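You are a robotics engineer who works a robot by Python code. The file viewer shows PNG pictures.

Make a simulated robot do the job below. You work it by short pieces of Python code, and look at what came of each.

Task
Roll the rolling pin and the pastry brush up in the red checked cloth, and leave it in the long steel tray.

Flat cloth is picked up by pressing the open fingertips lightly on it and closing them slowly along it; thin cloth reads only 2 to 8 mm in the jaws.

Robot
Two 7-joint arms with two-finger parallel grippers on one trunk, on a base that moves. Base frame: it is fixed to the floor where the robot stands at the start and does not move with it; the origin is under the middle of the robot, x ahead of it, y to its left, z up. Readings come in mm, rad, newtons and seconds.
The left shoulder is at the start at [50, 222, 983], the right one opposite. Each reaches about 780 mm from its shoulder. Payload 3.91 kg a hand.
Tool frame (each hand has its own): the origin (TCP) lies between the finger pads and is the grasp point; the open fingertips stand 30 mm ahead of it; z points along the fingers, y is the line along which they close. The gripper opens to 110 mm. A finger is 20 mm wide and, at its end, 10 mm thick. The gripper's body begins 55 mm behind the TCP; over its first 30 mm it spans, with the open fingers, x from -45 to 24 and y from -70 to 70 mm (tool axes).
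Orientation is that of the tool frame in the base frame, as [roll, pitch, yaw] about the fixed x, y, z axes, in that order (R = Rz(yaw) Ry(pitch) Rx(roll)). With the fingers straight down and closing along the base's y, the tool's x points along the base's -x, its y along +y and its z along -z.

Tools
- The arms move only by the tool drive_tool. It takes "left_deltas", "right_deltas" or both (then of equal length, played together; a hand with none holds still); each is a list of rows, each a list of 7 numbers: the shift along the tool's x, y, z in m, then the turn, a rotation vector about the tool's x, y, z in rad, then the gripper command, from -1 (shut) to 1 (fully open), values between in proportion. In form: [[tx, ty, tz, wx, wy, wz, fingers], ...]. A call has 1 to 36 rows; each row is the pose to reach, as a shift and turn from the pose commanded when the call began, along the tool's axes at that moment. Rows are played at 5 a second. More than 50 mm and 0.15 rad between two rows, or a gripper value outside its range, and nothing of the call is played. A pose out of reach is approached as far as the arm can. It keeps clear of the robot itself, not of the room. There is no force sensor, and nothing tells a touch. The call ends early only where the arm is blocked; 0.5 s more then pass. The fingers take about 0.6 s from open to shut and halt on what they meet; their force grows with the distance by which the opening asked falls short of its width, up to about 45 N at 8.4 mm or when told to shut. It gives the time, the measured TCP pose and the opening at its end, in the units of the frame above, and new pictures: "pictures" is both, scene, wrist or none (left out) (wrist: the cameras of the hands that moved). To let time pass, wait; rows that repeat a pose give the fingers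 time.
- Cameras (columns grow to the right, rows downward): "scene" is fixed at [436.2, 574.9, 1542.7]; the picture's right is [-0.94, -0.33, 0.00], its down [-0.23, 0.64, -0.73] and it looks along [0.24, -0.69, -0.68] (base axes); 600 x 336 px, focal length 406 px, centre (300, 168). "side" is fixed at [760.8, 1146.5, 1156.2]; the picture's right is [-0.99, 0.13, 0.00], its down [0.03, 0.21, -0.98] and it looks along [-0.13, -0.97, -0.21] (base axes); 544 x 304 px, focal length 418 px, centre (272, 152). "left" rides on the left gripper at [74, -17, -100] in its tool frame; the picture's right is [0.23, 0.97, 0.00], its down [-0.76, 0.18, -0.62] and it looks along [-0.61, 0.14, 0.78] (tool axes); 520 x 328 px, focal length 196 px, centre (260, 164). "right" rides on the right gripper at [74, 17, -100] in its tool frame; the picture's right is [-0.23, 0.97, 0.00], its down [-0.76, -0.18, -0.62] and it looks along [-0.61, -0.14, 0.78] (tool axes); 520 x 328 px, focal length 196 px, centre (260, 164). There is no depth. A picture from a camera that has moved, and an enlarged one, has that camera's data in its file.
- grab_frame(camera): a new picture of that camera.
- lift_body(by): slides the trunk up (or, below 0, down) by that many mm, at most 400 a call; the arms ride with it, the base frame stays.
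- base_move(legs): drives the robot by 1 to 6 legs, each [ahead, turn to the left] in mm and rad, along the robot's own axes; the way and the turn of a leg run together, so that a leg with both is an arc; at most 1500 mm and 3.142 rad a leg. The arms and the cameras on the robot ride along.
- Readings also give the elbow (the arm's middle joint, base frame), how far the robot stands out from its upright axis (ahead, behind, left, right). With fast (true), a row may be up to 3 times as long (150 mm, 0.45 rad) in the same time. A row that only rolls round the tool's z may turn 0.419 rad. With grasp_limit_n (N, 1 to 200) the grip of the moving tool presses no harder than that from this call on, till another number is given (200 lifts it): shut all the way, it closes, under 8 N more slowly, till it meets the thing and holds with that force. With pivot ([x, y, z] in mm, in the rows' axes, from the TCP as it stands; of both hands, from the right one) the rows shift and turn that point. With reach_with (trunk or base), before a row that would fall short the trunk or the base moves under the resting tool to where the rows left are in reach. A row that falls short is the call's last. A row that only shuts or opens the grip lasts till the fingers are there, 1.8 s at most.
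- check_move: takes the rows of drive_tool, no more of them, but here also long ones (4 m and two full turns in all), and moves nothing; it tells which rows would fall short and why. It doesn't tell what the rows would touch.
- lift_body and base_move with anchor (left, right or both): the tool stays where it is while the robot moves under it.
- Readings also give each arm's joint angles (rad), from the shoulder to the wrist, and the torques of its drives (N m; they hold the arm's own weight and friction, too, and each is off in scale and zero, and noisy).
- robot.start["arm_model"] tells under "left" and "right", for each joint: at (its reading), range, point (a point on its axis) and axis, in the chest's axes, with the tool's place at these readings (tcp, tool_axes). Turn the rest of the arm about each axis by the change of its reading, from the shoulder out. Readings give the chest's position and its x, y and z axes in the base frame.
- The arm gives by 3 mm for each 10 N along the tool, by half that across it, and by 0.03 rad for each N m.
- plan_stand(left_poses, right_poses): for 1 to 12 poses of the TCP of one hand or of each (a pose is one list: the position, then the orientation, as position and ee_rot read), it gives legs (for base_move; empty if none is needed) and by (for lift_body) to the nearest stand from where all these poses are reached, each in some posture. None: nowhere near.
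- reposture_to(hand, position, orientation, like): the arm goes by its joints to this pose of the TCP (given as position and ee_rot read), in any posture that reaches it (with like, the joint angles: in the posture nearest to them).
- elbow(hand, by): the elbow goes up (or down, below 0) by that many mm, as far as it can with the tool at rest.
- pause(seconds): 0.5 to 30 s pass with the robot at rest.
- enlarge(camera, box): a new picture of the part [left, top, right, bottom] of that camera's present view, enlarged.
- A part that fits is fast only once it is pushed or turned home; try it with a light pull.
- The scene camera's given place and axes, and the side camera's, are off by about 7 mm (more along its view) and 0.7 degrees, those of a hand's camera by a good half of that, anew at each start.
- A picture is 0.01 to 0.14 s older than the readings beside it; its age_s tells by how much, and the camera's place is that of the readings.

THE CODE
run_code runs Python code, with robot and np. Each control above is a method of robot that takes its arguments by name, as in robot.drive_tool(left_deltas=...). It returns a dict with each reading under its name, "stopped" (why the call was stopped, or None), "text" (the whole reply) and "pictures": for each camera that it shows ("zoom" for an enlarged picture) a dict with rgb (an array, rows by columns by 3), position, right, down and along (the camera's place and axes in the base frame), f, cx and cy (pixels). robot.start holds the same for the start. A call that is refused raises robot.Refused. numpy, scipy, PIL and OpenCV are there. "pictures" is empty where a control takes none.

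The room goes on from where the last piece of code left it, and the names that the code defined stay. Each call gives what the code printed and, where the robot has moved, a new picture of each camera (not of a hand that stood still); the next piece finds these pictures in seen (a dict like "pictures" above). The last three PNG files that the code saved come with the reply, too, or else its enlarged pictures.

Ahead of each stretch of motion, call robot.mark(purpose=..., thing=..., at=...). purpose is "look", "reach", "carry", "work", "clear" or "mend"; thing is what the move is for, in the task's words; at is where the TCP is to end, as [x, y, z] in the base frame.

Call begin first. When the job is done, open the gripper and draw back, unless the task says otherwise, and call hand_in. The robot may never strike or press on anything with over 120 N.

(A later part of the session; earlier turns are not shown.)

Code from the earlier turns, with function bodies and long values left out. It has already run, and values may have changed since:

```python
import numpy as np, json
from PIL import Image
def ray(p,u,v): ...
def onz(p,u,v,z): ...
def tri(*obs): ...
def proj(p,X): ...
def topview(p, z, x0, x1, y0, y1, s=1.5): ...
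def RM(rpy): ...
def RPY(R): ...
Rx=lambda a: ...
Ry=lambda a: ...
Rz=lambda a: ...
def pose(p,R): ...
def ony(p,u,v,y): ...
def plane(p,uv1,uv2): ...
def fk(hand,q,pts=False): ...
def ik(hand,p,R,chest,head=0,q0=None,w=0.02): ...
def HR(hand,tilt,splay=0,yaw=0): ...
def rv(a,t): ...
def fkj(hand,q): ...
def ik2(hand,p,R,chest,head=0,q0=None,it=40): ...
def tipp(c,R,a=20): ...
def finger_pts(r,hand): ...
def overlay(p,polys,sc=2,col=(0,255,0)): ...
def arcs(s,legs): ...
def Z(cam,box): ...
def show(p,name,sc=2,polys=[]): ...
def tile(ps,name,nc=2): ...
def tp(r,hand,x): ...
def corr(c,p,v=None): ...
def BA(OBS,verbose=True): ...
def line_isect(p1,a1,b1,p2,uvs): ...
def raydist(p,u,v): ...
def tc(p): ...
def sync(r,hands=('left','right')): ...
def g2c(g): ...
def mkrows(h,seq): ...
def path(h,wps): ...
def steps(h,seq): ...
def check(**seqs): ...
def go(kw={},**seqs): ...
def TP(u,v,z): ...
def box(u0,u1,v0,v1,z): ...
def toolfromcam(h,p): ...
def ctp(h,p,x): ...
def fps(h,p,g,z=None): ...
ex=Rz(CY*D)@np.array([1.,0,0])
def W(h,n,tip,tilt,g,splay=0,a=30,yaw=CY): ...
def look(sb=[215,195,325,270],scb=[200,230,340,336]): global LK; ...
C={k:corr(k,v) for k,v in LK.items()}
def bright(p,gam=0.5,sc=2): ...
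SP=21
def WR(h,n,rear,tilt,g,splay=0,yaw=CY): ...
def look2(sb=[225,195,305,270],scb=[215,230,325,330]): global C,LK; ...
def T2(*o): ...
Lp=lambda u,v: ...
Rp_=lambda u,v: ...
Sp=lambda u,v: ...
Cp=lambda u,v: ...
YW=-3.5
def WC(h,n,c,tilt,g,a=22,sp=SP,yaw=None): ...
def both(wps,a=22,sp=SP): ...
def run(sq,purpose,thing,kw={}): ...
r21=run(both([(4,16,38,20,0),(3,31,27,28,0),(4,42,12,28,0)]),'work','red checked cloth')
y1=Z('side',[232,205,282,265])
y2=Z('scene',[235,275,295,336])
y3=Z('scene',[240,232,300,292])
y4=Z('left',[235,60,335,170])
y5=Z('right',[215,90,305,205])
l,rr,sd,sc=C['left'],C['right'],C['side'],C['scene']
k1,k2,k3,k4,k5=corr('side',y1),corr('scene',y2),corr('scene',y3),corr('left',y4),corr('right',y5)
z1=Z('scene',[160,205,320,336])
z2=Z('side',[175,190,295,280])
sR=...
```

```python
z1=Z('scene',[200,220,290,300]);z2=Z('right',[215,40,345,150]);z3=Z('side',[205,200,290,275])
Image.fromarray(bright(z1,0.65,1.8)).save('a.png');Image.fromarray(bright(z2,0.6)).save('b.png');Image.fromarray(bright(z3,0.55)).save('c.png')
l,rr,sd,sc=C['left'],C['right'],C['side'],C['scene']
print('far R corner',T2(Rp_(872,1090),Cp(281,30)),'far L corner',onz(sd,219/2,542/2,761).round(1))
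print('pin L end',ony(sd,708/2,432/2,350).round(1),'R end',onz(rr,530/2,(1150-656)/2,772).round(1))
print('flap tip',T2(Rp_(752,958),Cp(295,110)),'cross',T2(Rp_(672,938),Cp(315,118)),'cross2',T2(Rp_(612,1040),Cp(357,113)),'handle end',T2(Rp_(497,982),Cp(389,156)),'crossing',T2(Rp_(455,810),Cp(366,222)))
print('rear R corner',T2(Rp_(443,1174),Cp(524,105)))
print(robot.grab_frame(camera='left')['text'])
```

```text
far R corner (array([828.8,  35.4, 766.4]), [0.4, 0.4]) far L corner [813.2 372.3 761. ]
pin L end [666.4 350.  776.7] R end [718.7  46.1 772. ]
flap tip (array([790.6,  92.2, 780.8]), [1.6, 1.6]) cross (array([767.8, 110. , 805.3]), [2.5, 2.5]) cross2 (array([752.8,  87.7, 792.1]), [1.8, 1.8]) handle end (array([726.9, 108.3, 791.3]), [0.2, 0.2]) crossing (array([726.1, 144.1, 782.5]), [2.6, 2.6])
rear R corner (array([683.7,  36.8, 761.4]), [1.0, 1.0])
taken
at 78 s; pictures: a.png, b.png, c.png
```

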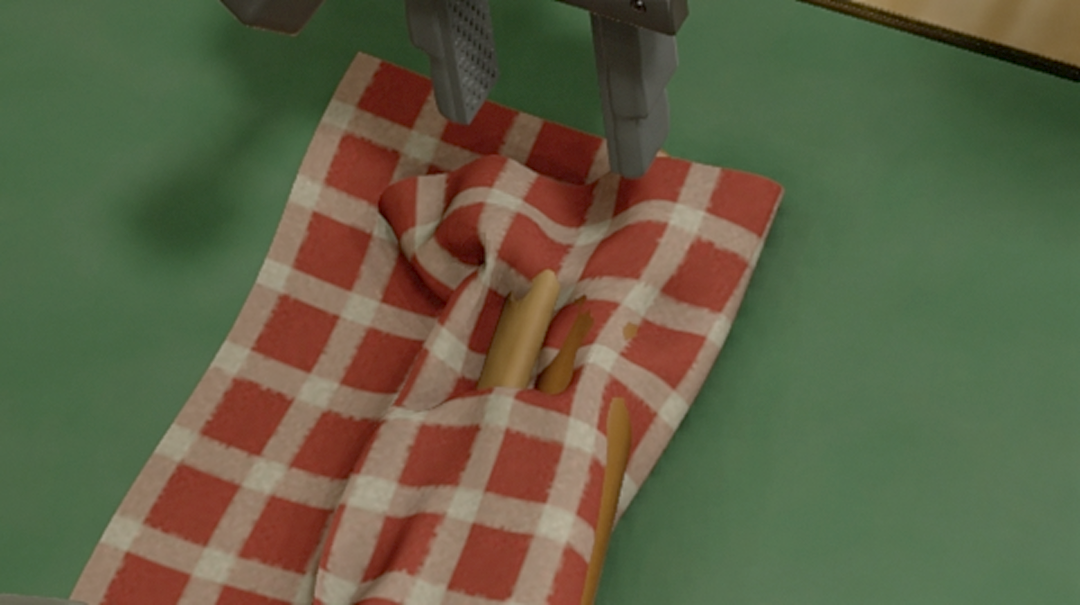

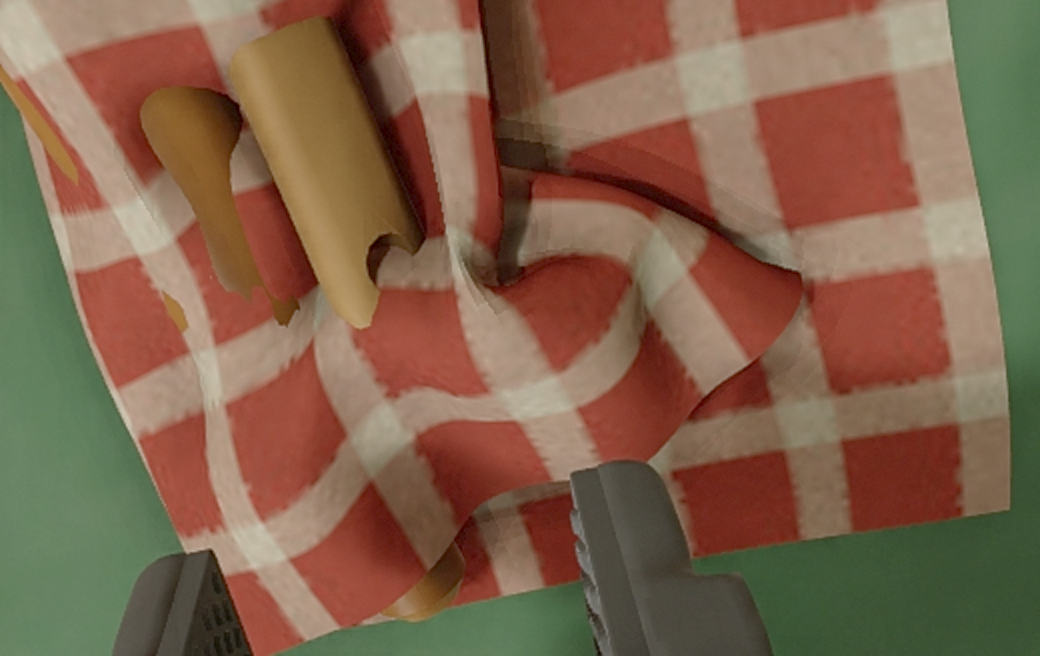

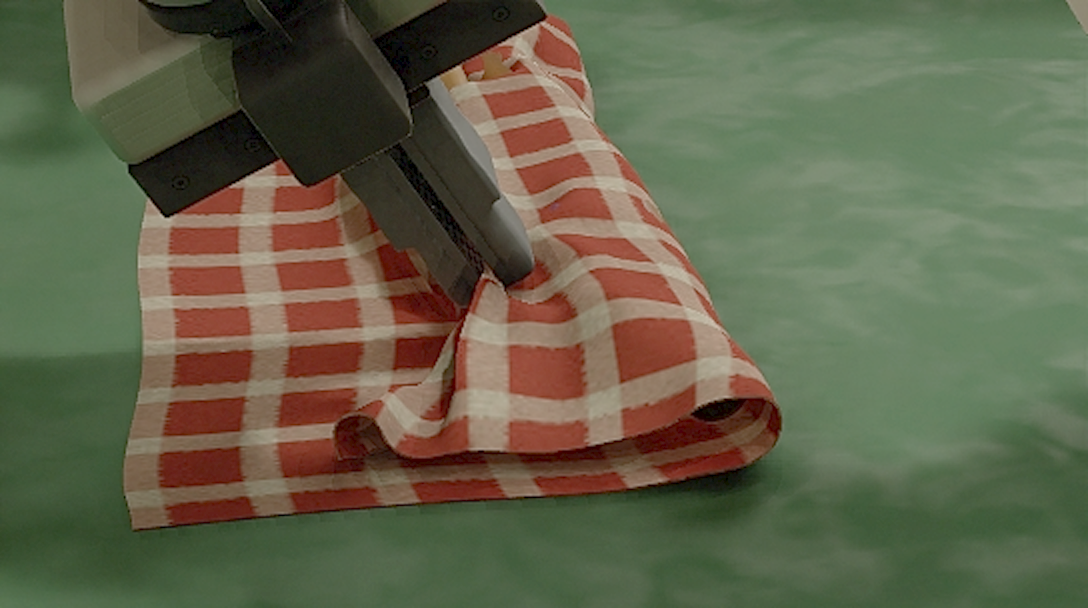

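```python
e1,e2=corr('scene',z1),corr('right',z2)
for nm,a_,b_ in (('s30x1',(412,243),(657,250)),('s60x1',(503,205),(523,410)),('tip',(378,205),(802,278)),('s30 side',(432,176),(728,375)),('s60 side',(513,160),(572,480)),('s90x1',(580,235),(380,440)),('stripe1 front',(440,280),(545,210)),('s30 inner',(385,228),(690,222))):
    print(nm,tri((e1,a_[0]/1.8,a_[1]/1.8),(e2,b_[0]/2,b_[1]/2)))
```

```text
s30x1 (array([771.9, 105.1, 782. ]), [1.0, 1.0])
s60x1 (array([747.6,  91.5, 794. ]), [1.0, 1.0])
tip (array([793.8,  90. , 770.7]), [0.4, 0.4])
s30 side (array([779.5,  80.4, 778.8]), [0.6, 0.6])
s60 side (array([752.1,  77.1, 794.2]), [0.3, 0.3])
s90x1 (array([724.4,  89.8, 787.5]), [0.9, 0.9])
stripe1 front (array([757. , 115.9, 784.8]), [1.1, 1.1])
s30 inner (array([775. , 112.3, 797. ]), [1.0, 1.0])
at 78 s; pictures: none, as the robot has not moved
```

```python
sR=path('right',[W('right',7,[763,90,774],0,46)]);pq=sR[-1]
sR+=[(pq[0]-ex*d,pq[1],g) for d,g in((1,36),(2,26),(3,16),(4,6),(4,0),(4,0))]
r23=run({'right':sR},'mend','red checked cloth',dict(grasp_limit_n=25))
if r23 and r23['right_finger_gap']>1.0:
    sR=path('right',[W('right',5,[748,86,812],0,0),W('right',5,[702,76,836],-5,0)])
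    sL=path('left',[W('left',5,[712,280,822],22,0,19,30,YW),W('left',5,[668,282,843],10,0,16,30,YW)])
    r24=run({'left':sL,'right':sR},'mend','red checked cloth')
look2([195,175,305,275],[200,220,330,336])
```

```text
[(13, np.float64(15.0), np.float64(0.0))] every row is in reach
right at [760.5  90.1 804.4] err [0.8 0.2 1.8] rot err [0.007 0.    0.004] gap 1.9 q [1.827, 0.171, -1.927, 1.304, -1.236, 1.342, -0.394] tq [10.58, 0.42, 3.82, -1.07, -0.05, 0.1, 0.0]
t 83.5 chest [264.2, 63.0, 981.3] stopped None
[(10, np.float64(14.9), np.float64(0.057)), (10, np.float64(14.9), np.float64(0.026))] every row is in reach
left at [672.3 291.7 871.9] err [-2.8  1.4  0.6] rot err [-0.     0.     0.003] gap 2.3 q [1.957, 0.831, -1.874, 1.674, -0.99, 1.499, -0.913] tq [11.15, -1.88, 4.72, -1.91, 0.26, 0.11, 0.0]
right at [699.1  76.8 865.4] err [-1.   1.   0.9] rot err [-0.001  0.002  0.001] gap 1.9 q [2.039, 0.284, -1.899, 1.66, -1.218, 1.347, -0.171] tq [9.32, 1.76, 3.49, -1.31, -0.14, 0.22, 0.01]
t 86.0 chest [265.7, 64.6, 981.2] stopped None
at 86 s; pictures: scene, right, left, side, a.png, b.png, c.png
```

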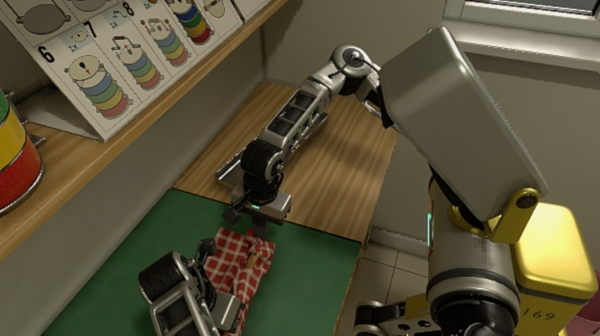

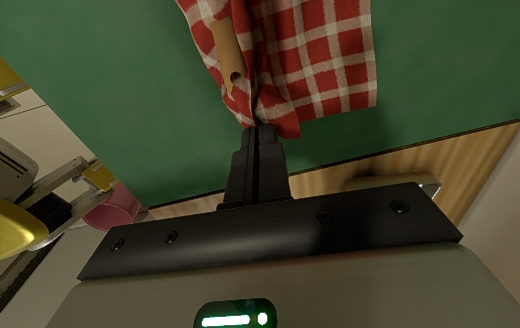

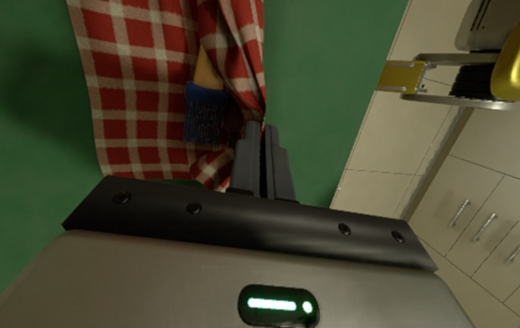

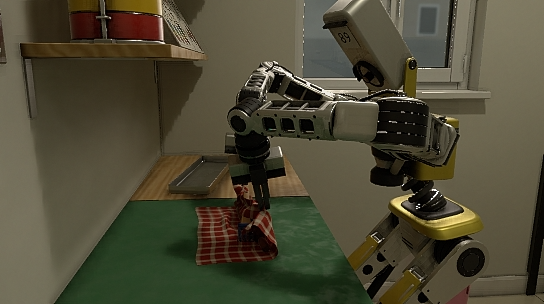

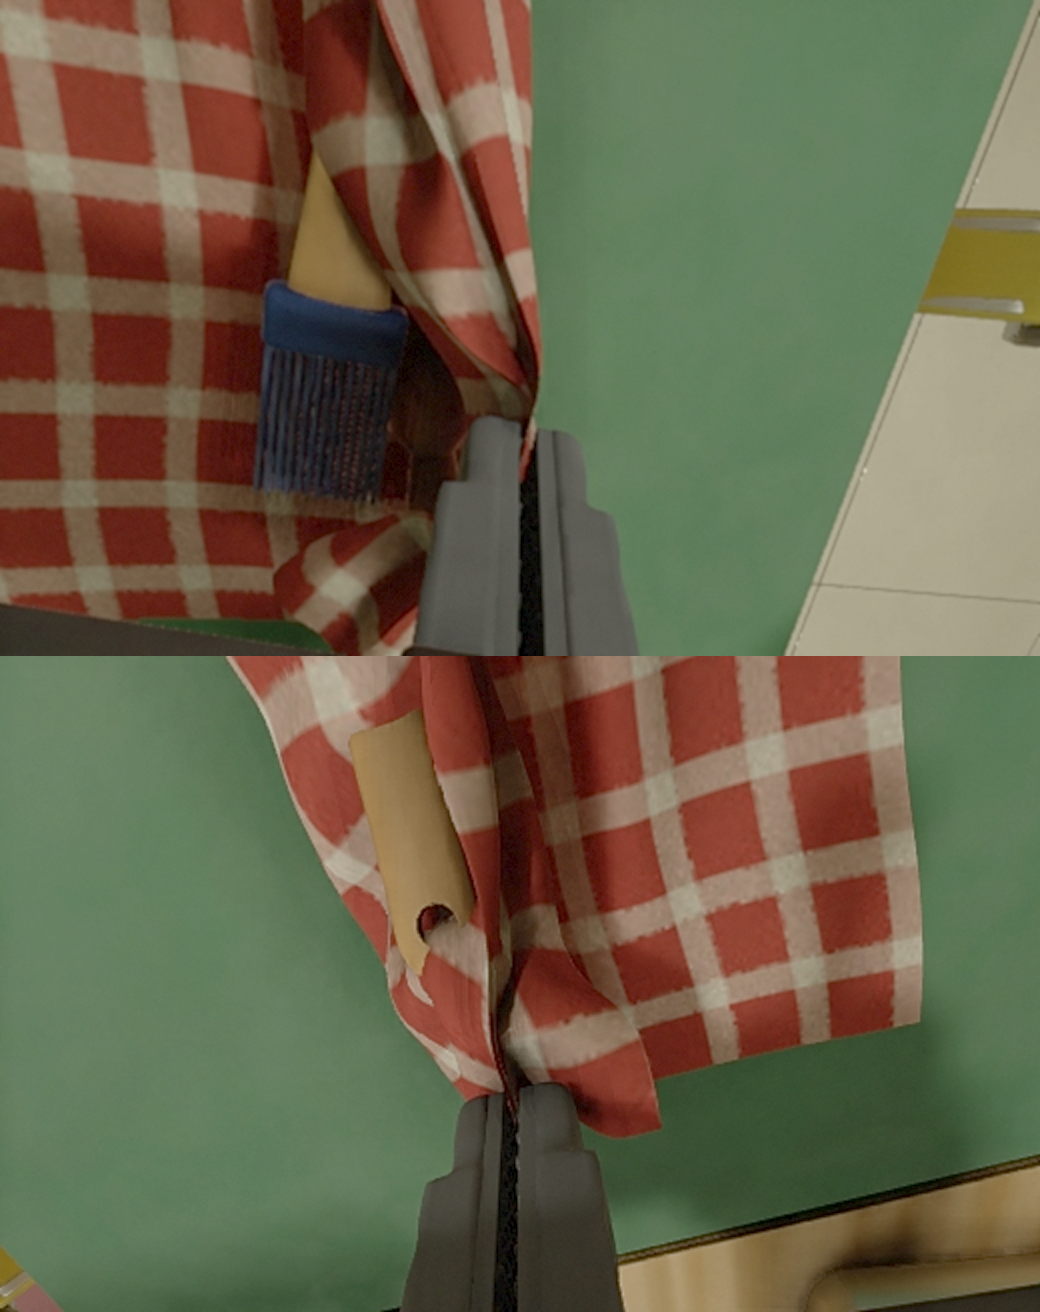

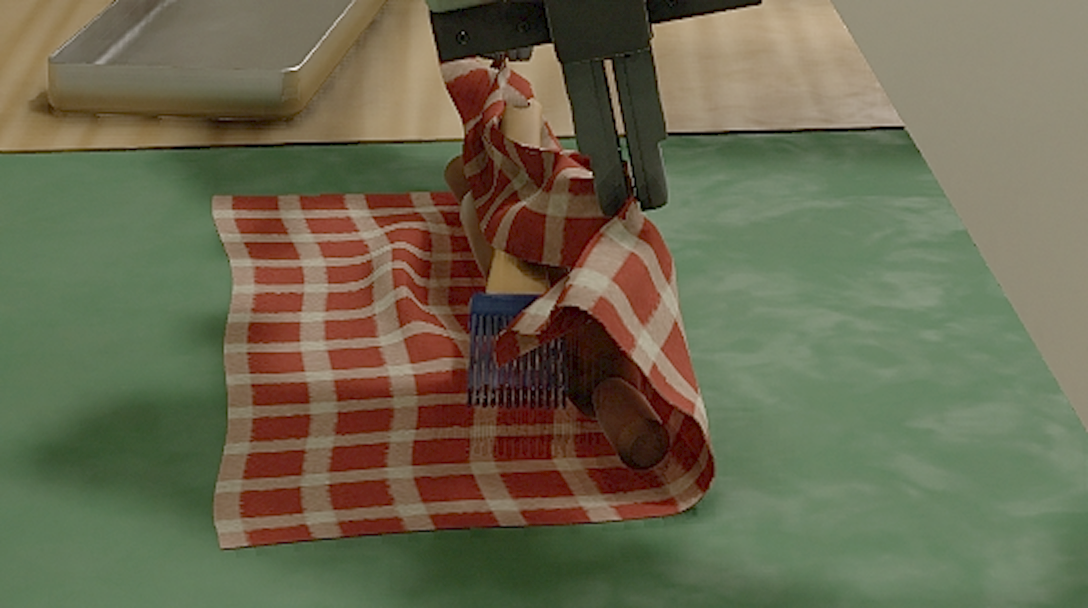

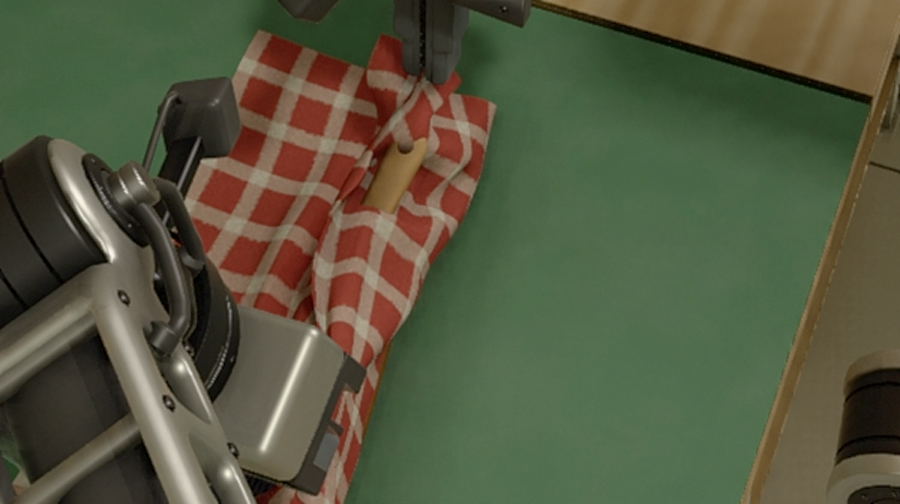

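```python
sR=path('right',[W('right',4,[660,70,847],-10,0,3),W('right',4,[621,65,826],-15,0,7),W('right',4,[599,62,790],-18,0,10)])
sL=path('left',[W('left',4,[630,283,850],3,0,16,30,YW),W('left',4,[586,284,822],-3,0,16,30,YW),W('left',4,[560,284,778],-6,0,16,30,YW)])
r25=run({'left':sL,'right':sR},'mend','red checked cloth')
look2([195,180,345,280],[200,220,360,336])
```

```text
[(12, np.float64(17.1), np.float64(0.04)), (12, np.float64(15.3), np.float64(0.033))] every row is in reach
left at [557.9 290.5 806.5] err [-1.2 -2.3 -0.1] rot err [-0.006 -0.003  0.003] gap 2.3 q [1.972, 1.269, -1.979, 2.386, -1.419, 1.18, -0.665] tq [6.17, -1.57, 3.34, -0.38, -0.01, 0.62, 0.04]
right at [590.7  59.4 818.2] err [0.3 2.5 1.5] rot err [0.007 0.    0.001] gap 1.9 q [2.115, 0.393, -1.983, 2.334, -1.71, 1.065, 0.494] tq [6.69, 1.61, 2.34, -0.91, -0.19, 0.72, 0.07]
t 89.0 chest [265.8, 64.6, 981.1] stopped None
at 89 s; pictures: scene, right, left, side, a.png, b.png, c.png
```

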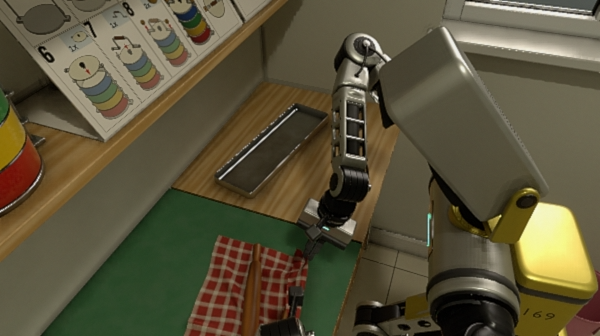

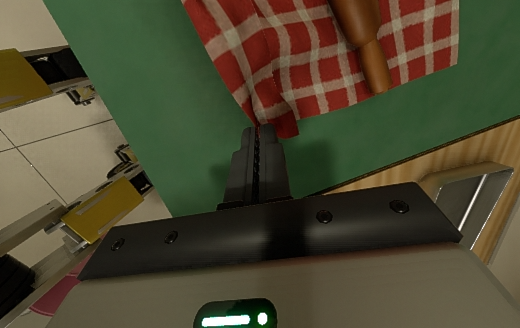

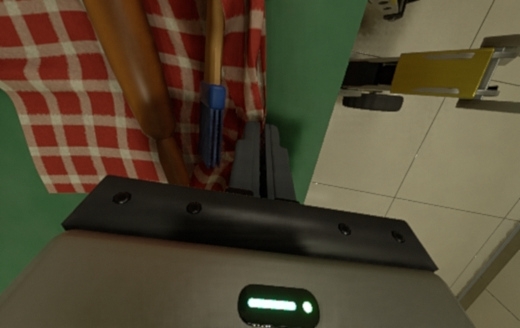

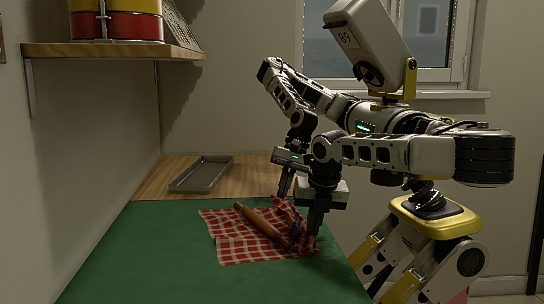

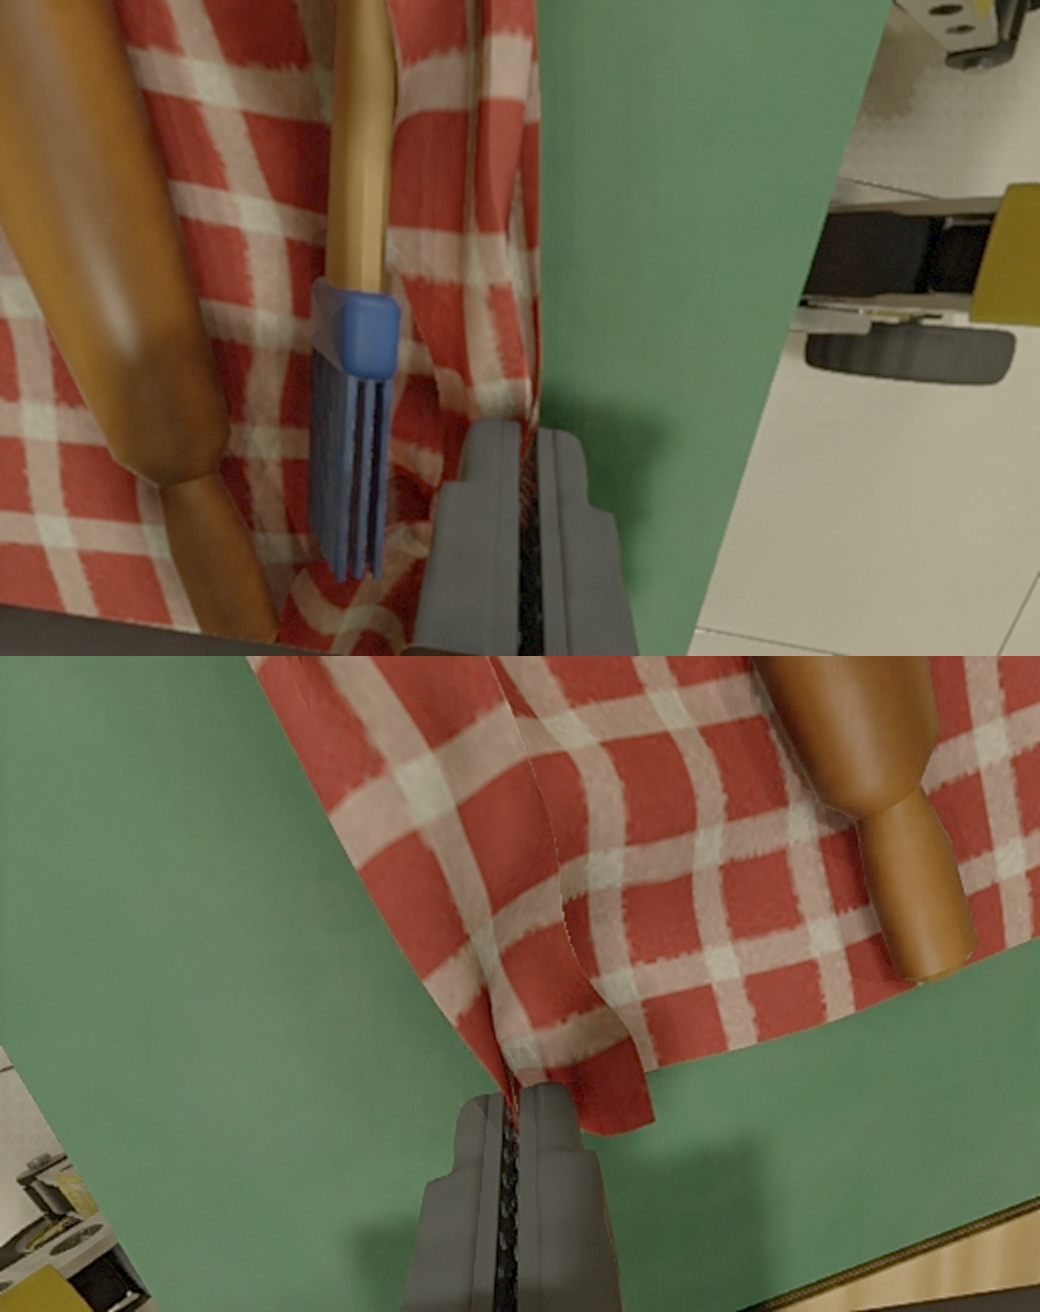

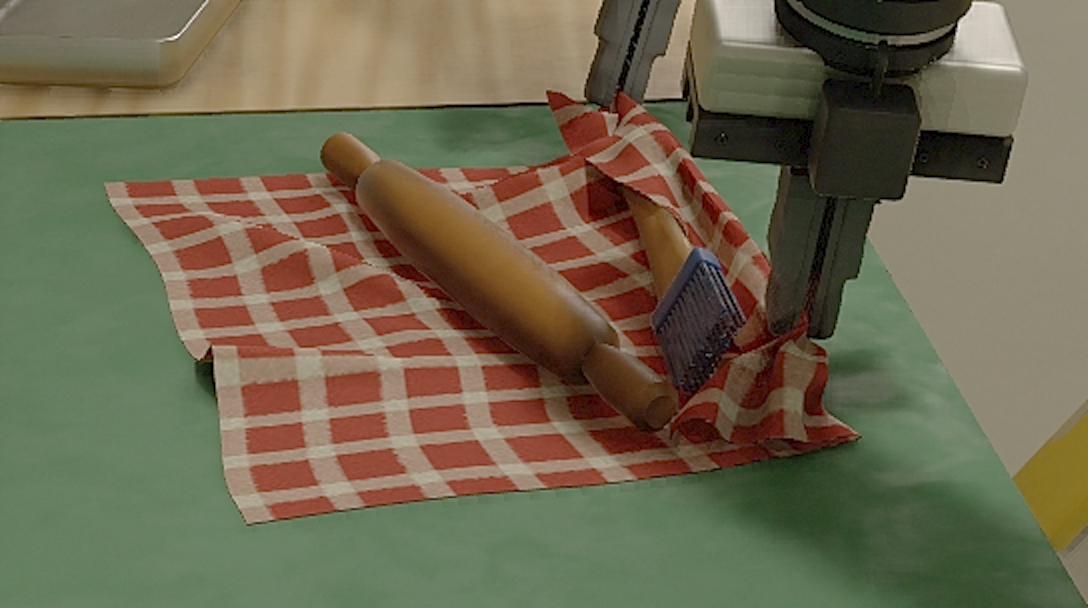

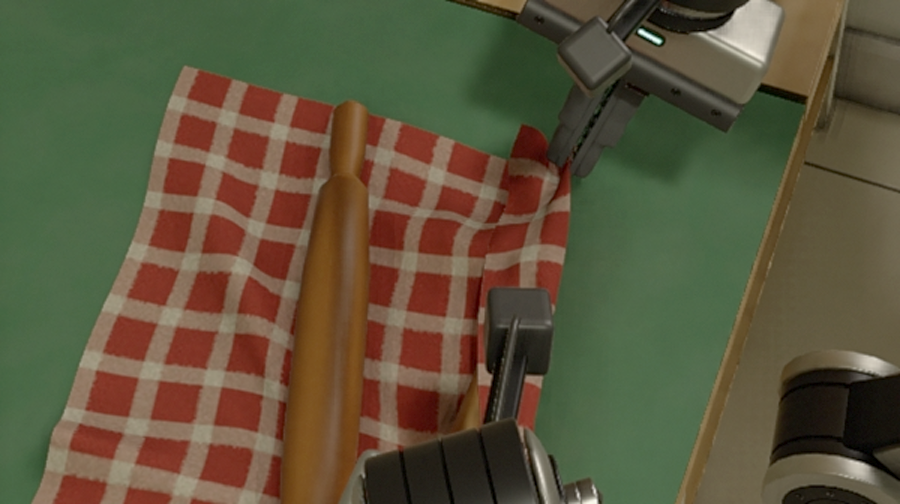

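```python
l,rr,sd,sc=C['left'],C['right'],C['side'],C['scene']
print('ferrule top rear',T2(Lp(398,297),Sp(720,256)),'top front',T2(Lp(347,293),Sp(700,248)),'low',T2(Lp(314,282),Sp(651,322)))
print('bristle end top',T2(Lp(380,577),Sp(744,320)),'end front top',T2(Lp(337,579),Sp(728,312)))
print('pin L end',ony(sd,660/2,412/2,330).round(1),'neck L',T2(Lp(190,483),Sp(600,360)),'pin R end',T2(Rp_(935,975),Cp(352,106),Sp(335,148)),'neck R',T2(Rp_(890,805),Cp(346,178),Sp(370,175)))
print('corners',onz(sd,247/2,523/2,761).round(),onz(sd,106/2,183/2,761).round(),onz(sd,858/2,436/2,761).round(),onz(sd,213/2,347/2,772).round())
S25={k:robot.grab_frame(camera=k)['pictures'][k] for k in('left','right')}
z2=Z('side',[195,190,330,275])
Image.fromarray(topview(corr('side',z2),762,500,880,-10,430,2.2)).save('a.png')
z3=Z('side',[270,190,330,260]);Image.fromarray(bright(z3,0.5)).save('b.png')
Image.fromarray(bright(Z('left',[160,0,300,200]),0.55)).save('c.png')
```

```text
ferrule top rear (array([586.4, 252.2, 793.4]), [1.0, 1.0]) top front (array([594.4, 252.9, 797.4]), [1.2, 1.2]) low (array([611.6, 252.4, 767.8]), [0.1, 0.1])
bristle end top (array([587.2, 308.8, 791.1]), [0.4, 0.4]) end front top (array([594.3, 309.3, 795. ]), [0.7, 0.7])
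pin L end [621.4 330.  767.5] neck L (array([637.5, 300.3, 774.4]), [0.9, 0.9]) pin R end (array([721.9,  58.9, 773.4]), [1.8, 0.4, 1.7]) neck R (array([707.4, 102.4, 775.2]), [1.8, 1.0, 2.9])
corners [766. 381. 761.] [825.  54. 761.] [554. 344. 761.] [777. 265. 772.]
at 90 s; pictures: a.png, b.png, c.png
```

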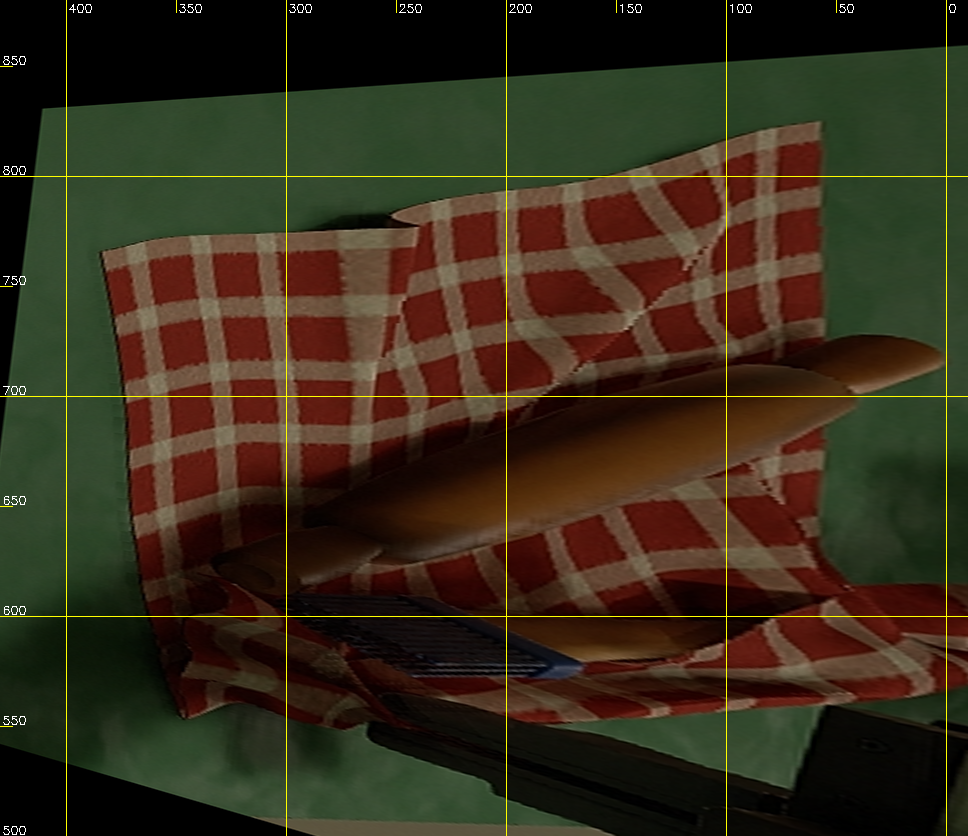

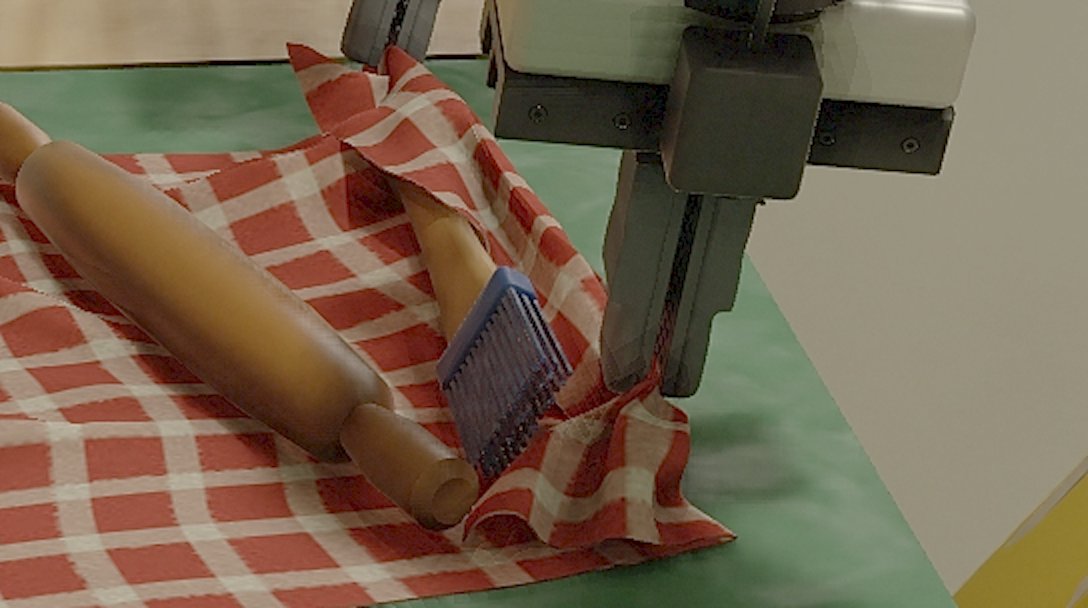

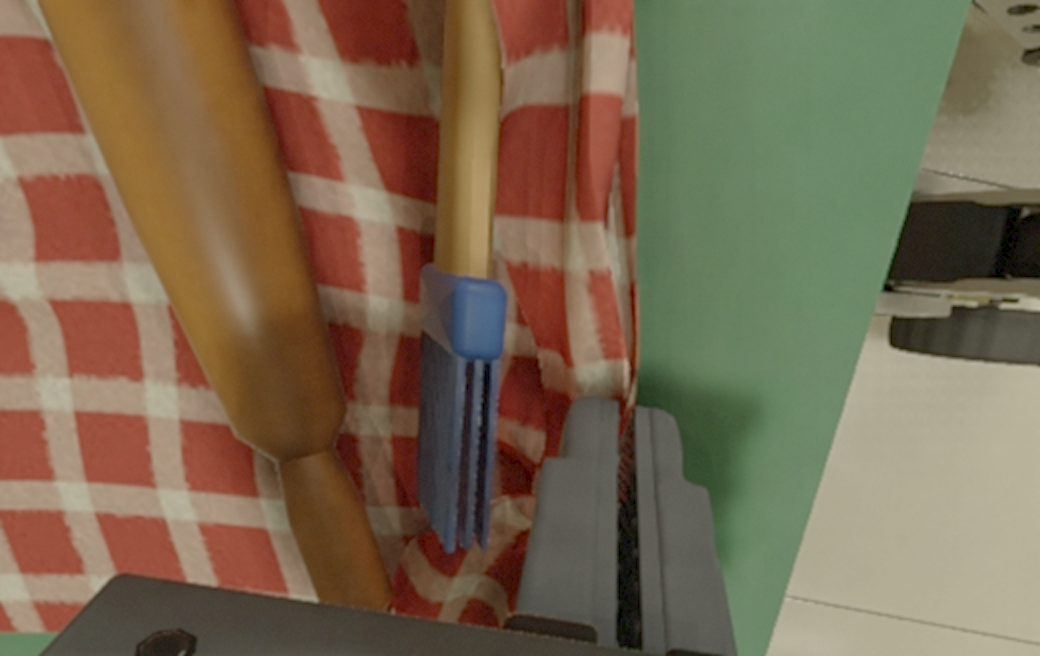

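```python
sL=path('left',[W('left',2,[558,280,776],-6,0,16,30,YW),W('left',2,[552,280,780],-6,24,16,30,YW),W('left',4,[566,276,818],-8,36,16,30,0),W('left',4,[590,264,824],-12,40,16,30,0)])
r26=run({'left':sL},'mend','pastry brush')
def look3(sb,scb,lb=[150,0,370,190],rb=[150,0,370,190]):
    global LK,C,l,rr,sd,sc
    LK={'left':Z('left',lb),'right':Z('right',rb),'side':Z('side',sb),'scene':Z('scene',scb)}
    C={k:corr(k,v) for k,v in LK.items()};l,rr,sd,sc=C['left'],C['right'],C['side'],C['scene']
    Image.fromarray(np.vstack([bright(LK['left'],0.6),bright(LK['right'],0.6)])).save('a.png');Image.fromarray(bright(LK['side'],0.55)).save('b.png');Image.fromarray(bright(LK['scene'],0.7,1.5)).save('c.png')
look3([250,190,340,270],[215,230,345,336])
```

```text
[(12, np.float64(12.6), np.float64(0.024))] every row is in reach
left at [585.1 271.6 850.4] err [-0.5 -1.1 -1.7] rot err [-0.001  0.005  0.002] gap 39.9 q [2.033, 1.182, -1.869, 2.367, -1.401, 1.197, -0.52] tq [6.62, -3.13, 3.81, -1.21, 0.01, -0.29, 0.09]
t 92.4 chest [265.7, 64.6, 981.1] stopped None
at 92 s; pictures: scene, left, side, a.png, b.png, c.png
```

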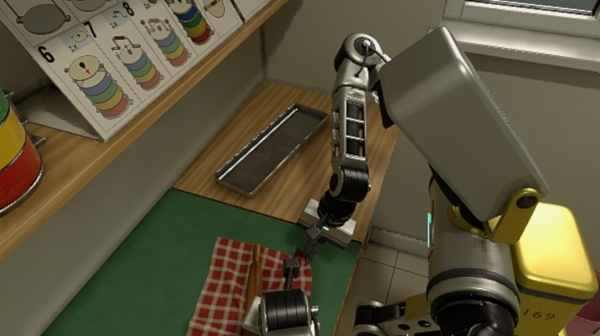

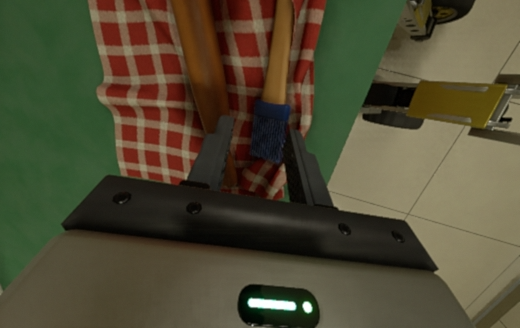

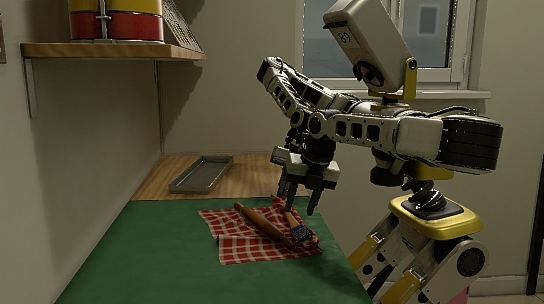

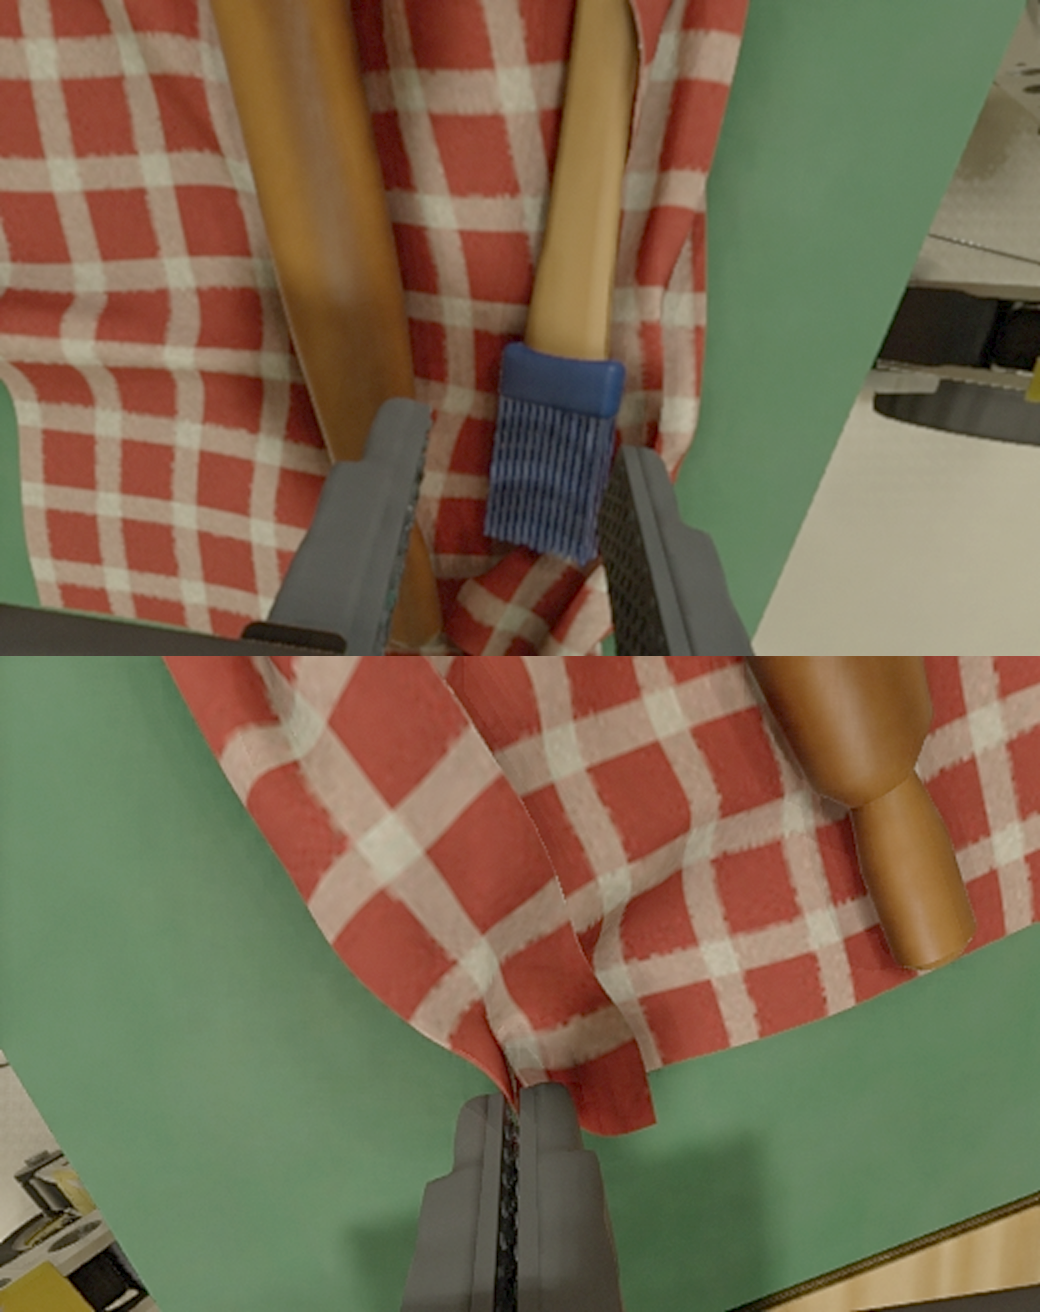

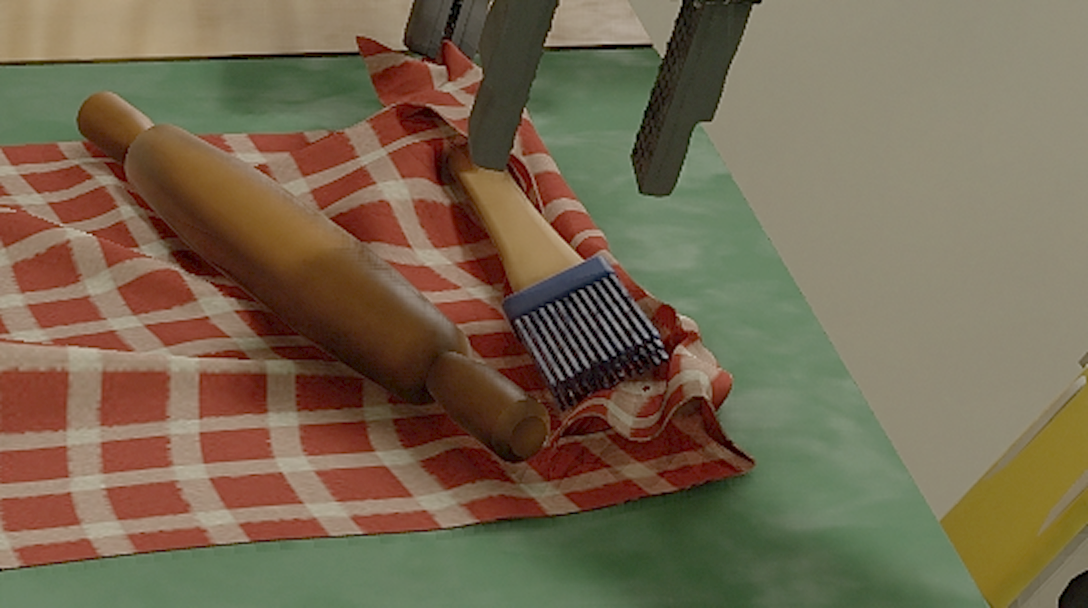

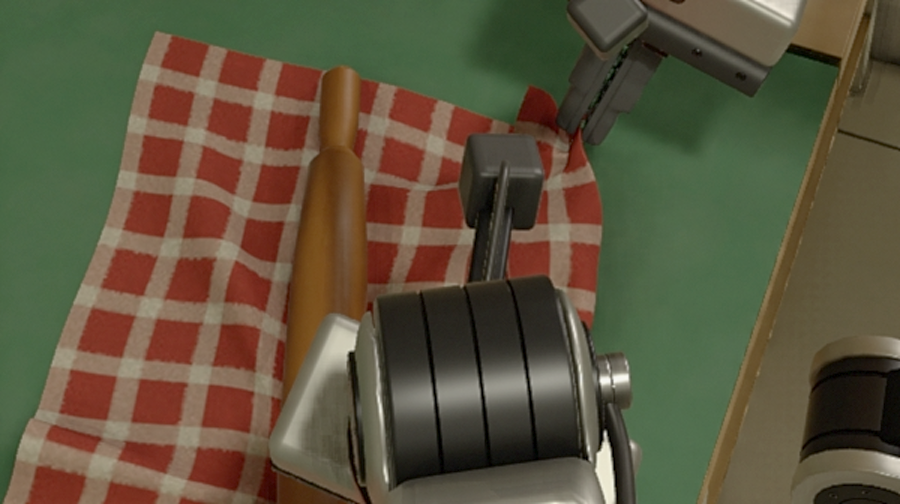

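```python
print('fer front',T2(Lp(507,346),Sp(504,298)),'fer rear',T2(Lp(615,362),Sp(600,256)))
print('end front',T2(Lp(487,535),Sp(556,398)),'end rear',T2(Lp(583,560),Sp(655,348)))
print('neck',T2(Lp(528,342),Sp(514,290)),T2(Lp(607,358),Sp(580,260)))
print('handle',[ony(l,u/2,v/2,y).round(1) for u,v,y in((604,5,168),(583,200,215))])
for z in(770,775): print(z,[onz(l,u/2,v/2,z).round() for u,v in((577,5),(635,5),(550,200),(622,200))])
print('fold ridge',T2(Lp(660,425),Sp(665,308)))
Image.fromarray(bright(Z('left',[240,0,330,130]),0.55)).save('a.png');Image.fromarray(bright(Z('side',[278,200,318,245]),0.5)).save('b.png')
```

```text
fer front (array([605.1, 243.9, 773.1]), [0.2, 0.2]) fer rear (array([574.7, 240.6, 784. ]), [0.1, 0.1])
end front (array([600.1, 302.2, 766.2]), [0.2, 0.2]) end rear (array([569.5, 297.7, 778.1]), [0.5, 0.5])
neck (array([600.4, 241.2, 774.2]), [1.2, 1.2]) (array([578.9, 239.8, 782.5]), [2.0, 2.0])
handle [array([596.9, 168. , 784.9]), array([585. , 215. , 857.9])]
770 [array([605., 164., 770.]), array([591., 162., 770.]), array([602., 206., 770.]), array([583., 202., 770.])]
775 [array([604., 166., 775.]), array([591., 164., 775.]), array([601., 206., 775.]), array([583., 203., 775.])]
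fold ridge (array([557.6, 255.1, 772.1]), [0.3, 0.3])
at 92 s; pictures: a.png, b.png
```

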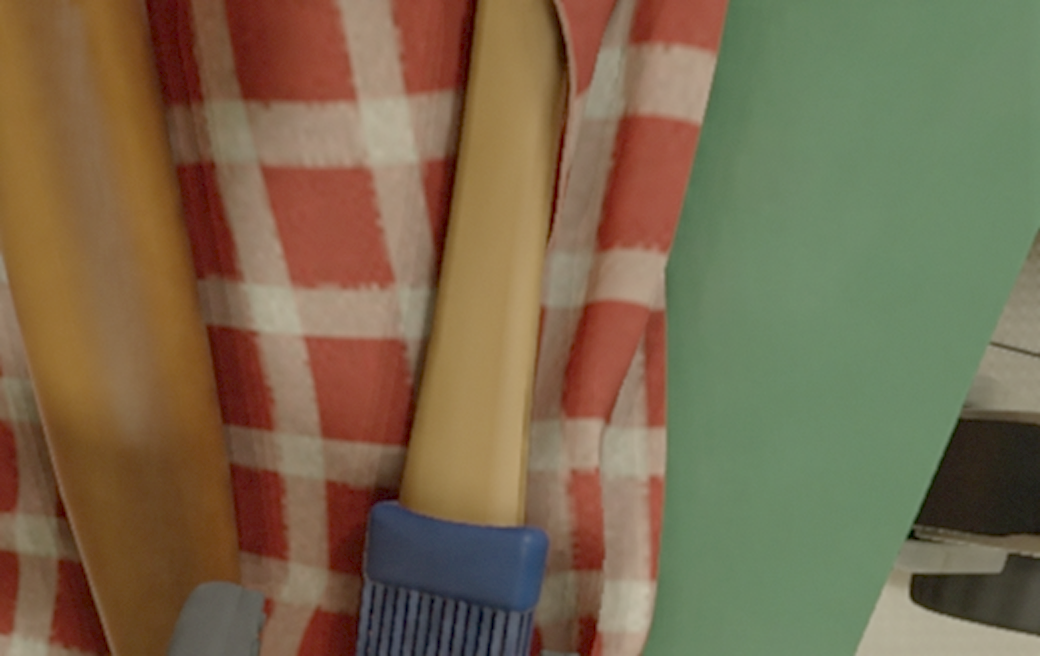

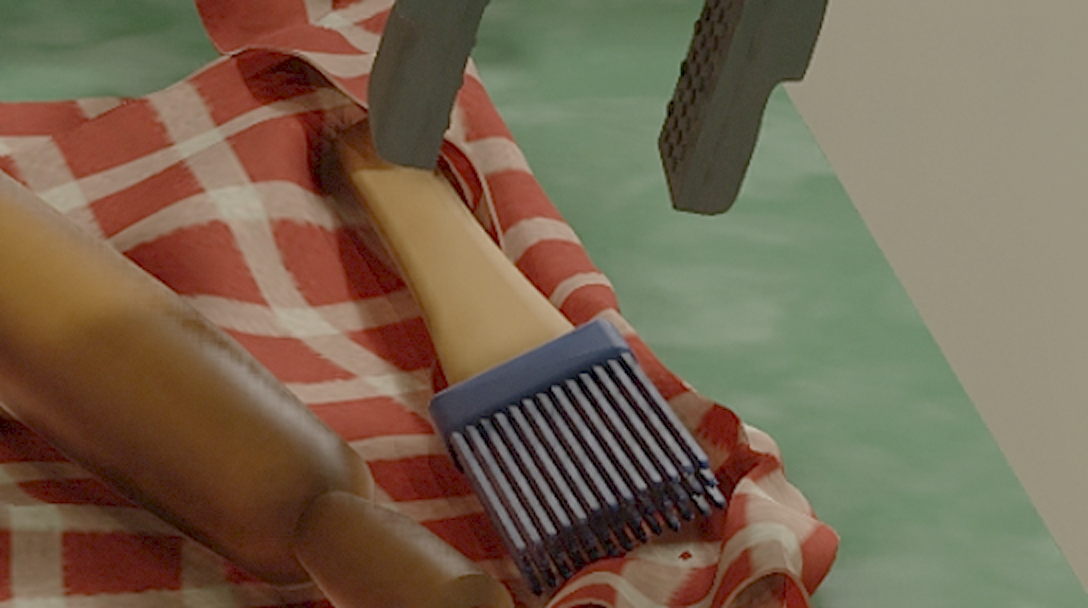

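```python
f1=Z('side',[283,226,333,264]);f2=Z('left',[215,130,305,205])
Image.fromarray(bright(f1,0.5)).save('a.png');Image.fromarray(bright(f2,0.5)).save('b.png')
for nm,uv in(('tip',(555,440)),('e1',(610,420)),('e2',(650,438)),('e3',(700,400)),('fold',(753,468))):print(nm,ony(sd,uv[0]/2,uv[1]/2,335).round(1),ony(sd,uv[0]/2,uv[1]/2,345).round(1))
print(onz(sd,753/2,468/2,762).round())
```

```text
tip [606.5 335.  768.7] [608.4 345.  773.4]
e1 [590.9 335.  773.8] [593.1 345.  778.5]
e2 [579.4 335.  767.7] [581.7 345.  772.5]
e3 [565.3 335.  778.4] [567.8 345.  783. ]
fold [549.5 335.  756.9] [552.2 345.  761.8]
[552. 345. 762.]
at 92 s; pictures: a.png, b.png
```

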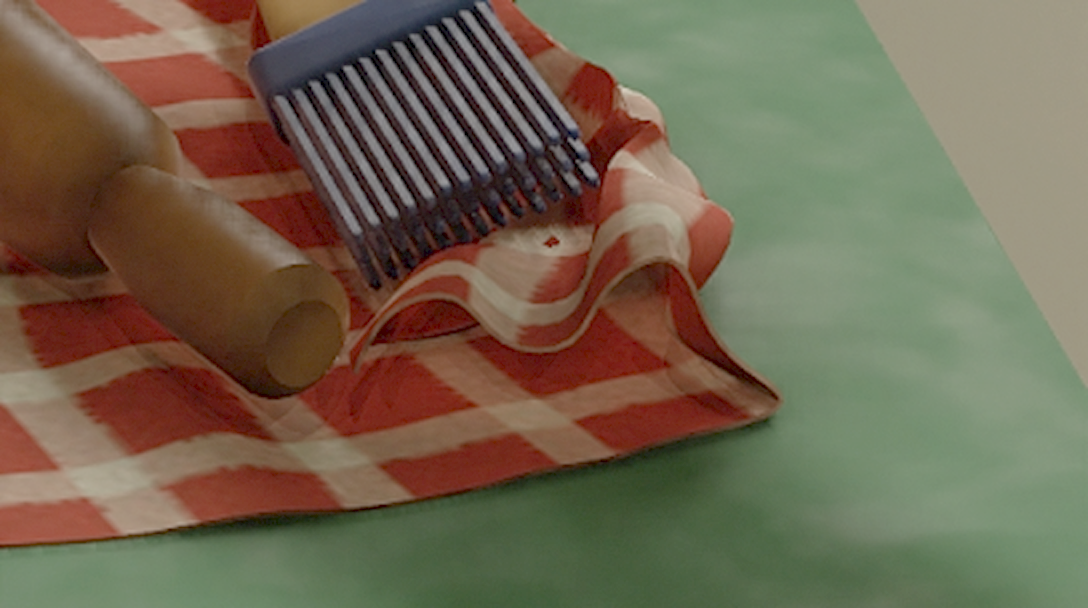

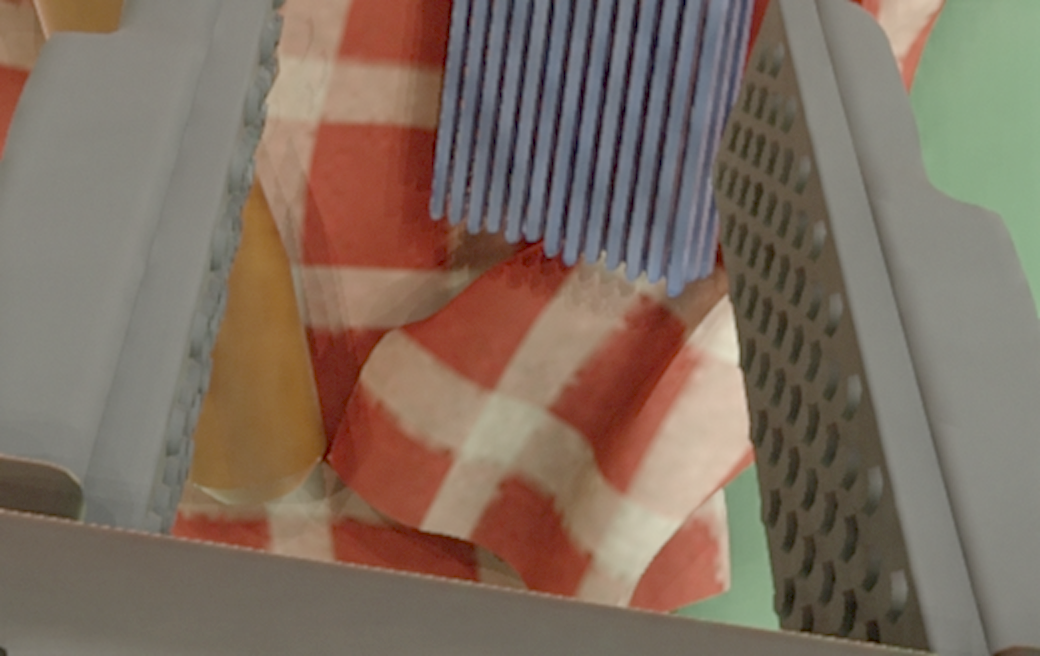

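```python
gl=robot.grab_frame(camera='left')['pictures']['left']
t1=topview(corr('scene',Z('scene',[170,220,330,336])),762,520,860,10,410,2.4)
t2=topview(corr('left',Z('left',[70,0,340,200])),762,520,860,10,410,2.4)
t3=topview(corr('side',Z('side',[190,195,330,275])),762,520,860,10,410,2.4)
for n_,t_ in(('a',t1),('b',t2),('c',t3)):Image.fromarray(np.clip(255*(t_/255.)**0.7,0,255).astype('u1')).save(n_+'.png')
print('pin R end',T2(Rp_(930,962),Cp(343,72),Sp(100,115)),'neck R',T2(Rp_(885,792),Cp(338,148),Sp(143,145)),'L end',tri((corr('side',f1),152,172),(corr('left',f2),130,247)))
```

```text
pin R end (array([720.3,  61.5, 772.8]), [1.7, 1.3, 0.6]) neck R (array([705.6, 103.9, 775.5]), [2.1, 0.7, 2.1]) L end (array([614.9, 342.9, 773.7]), [0.4, 0.4])
at 92 s; pictures: a.png, b.png, c.png
```

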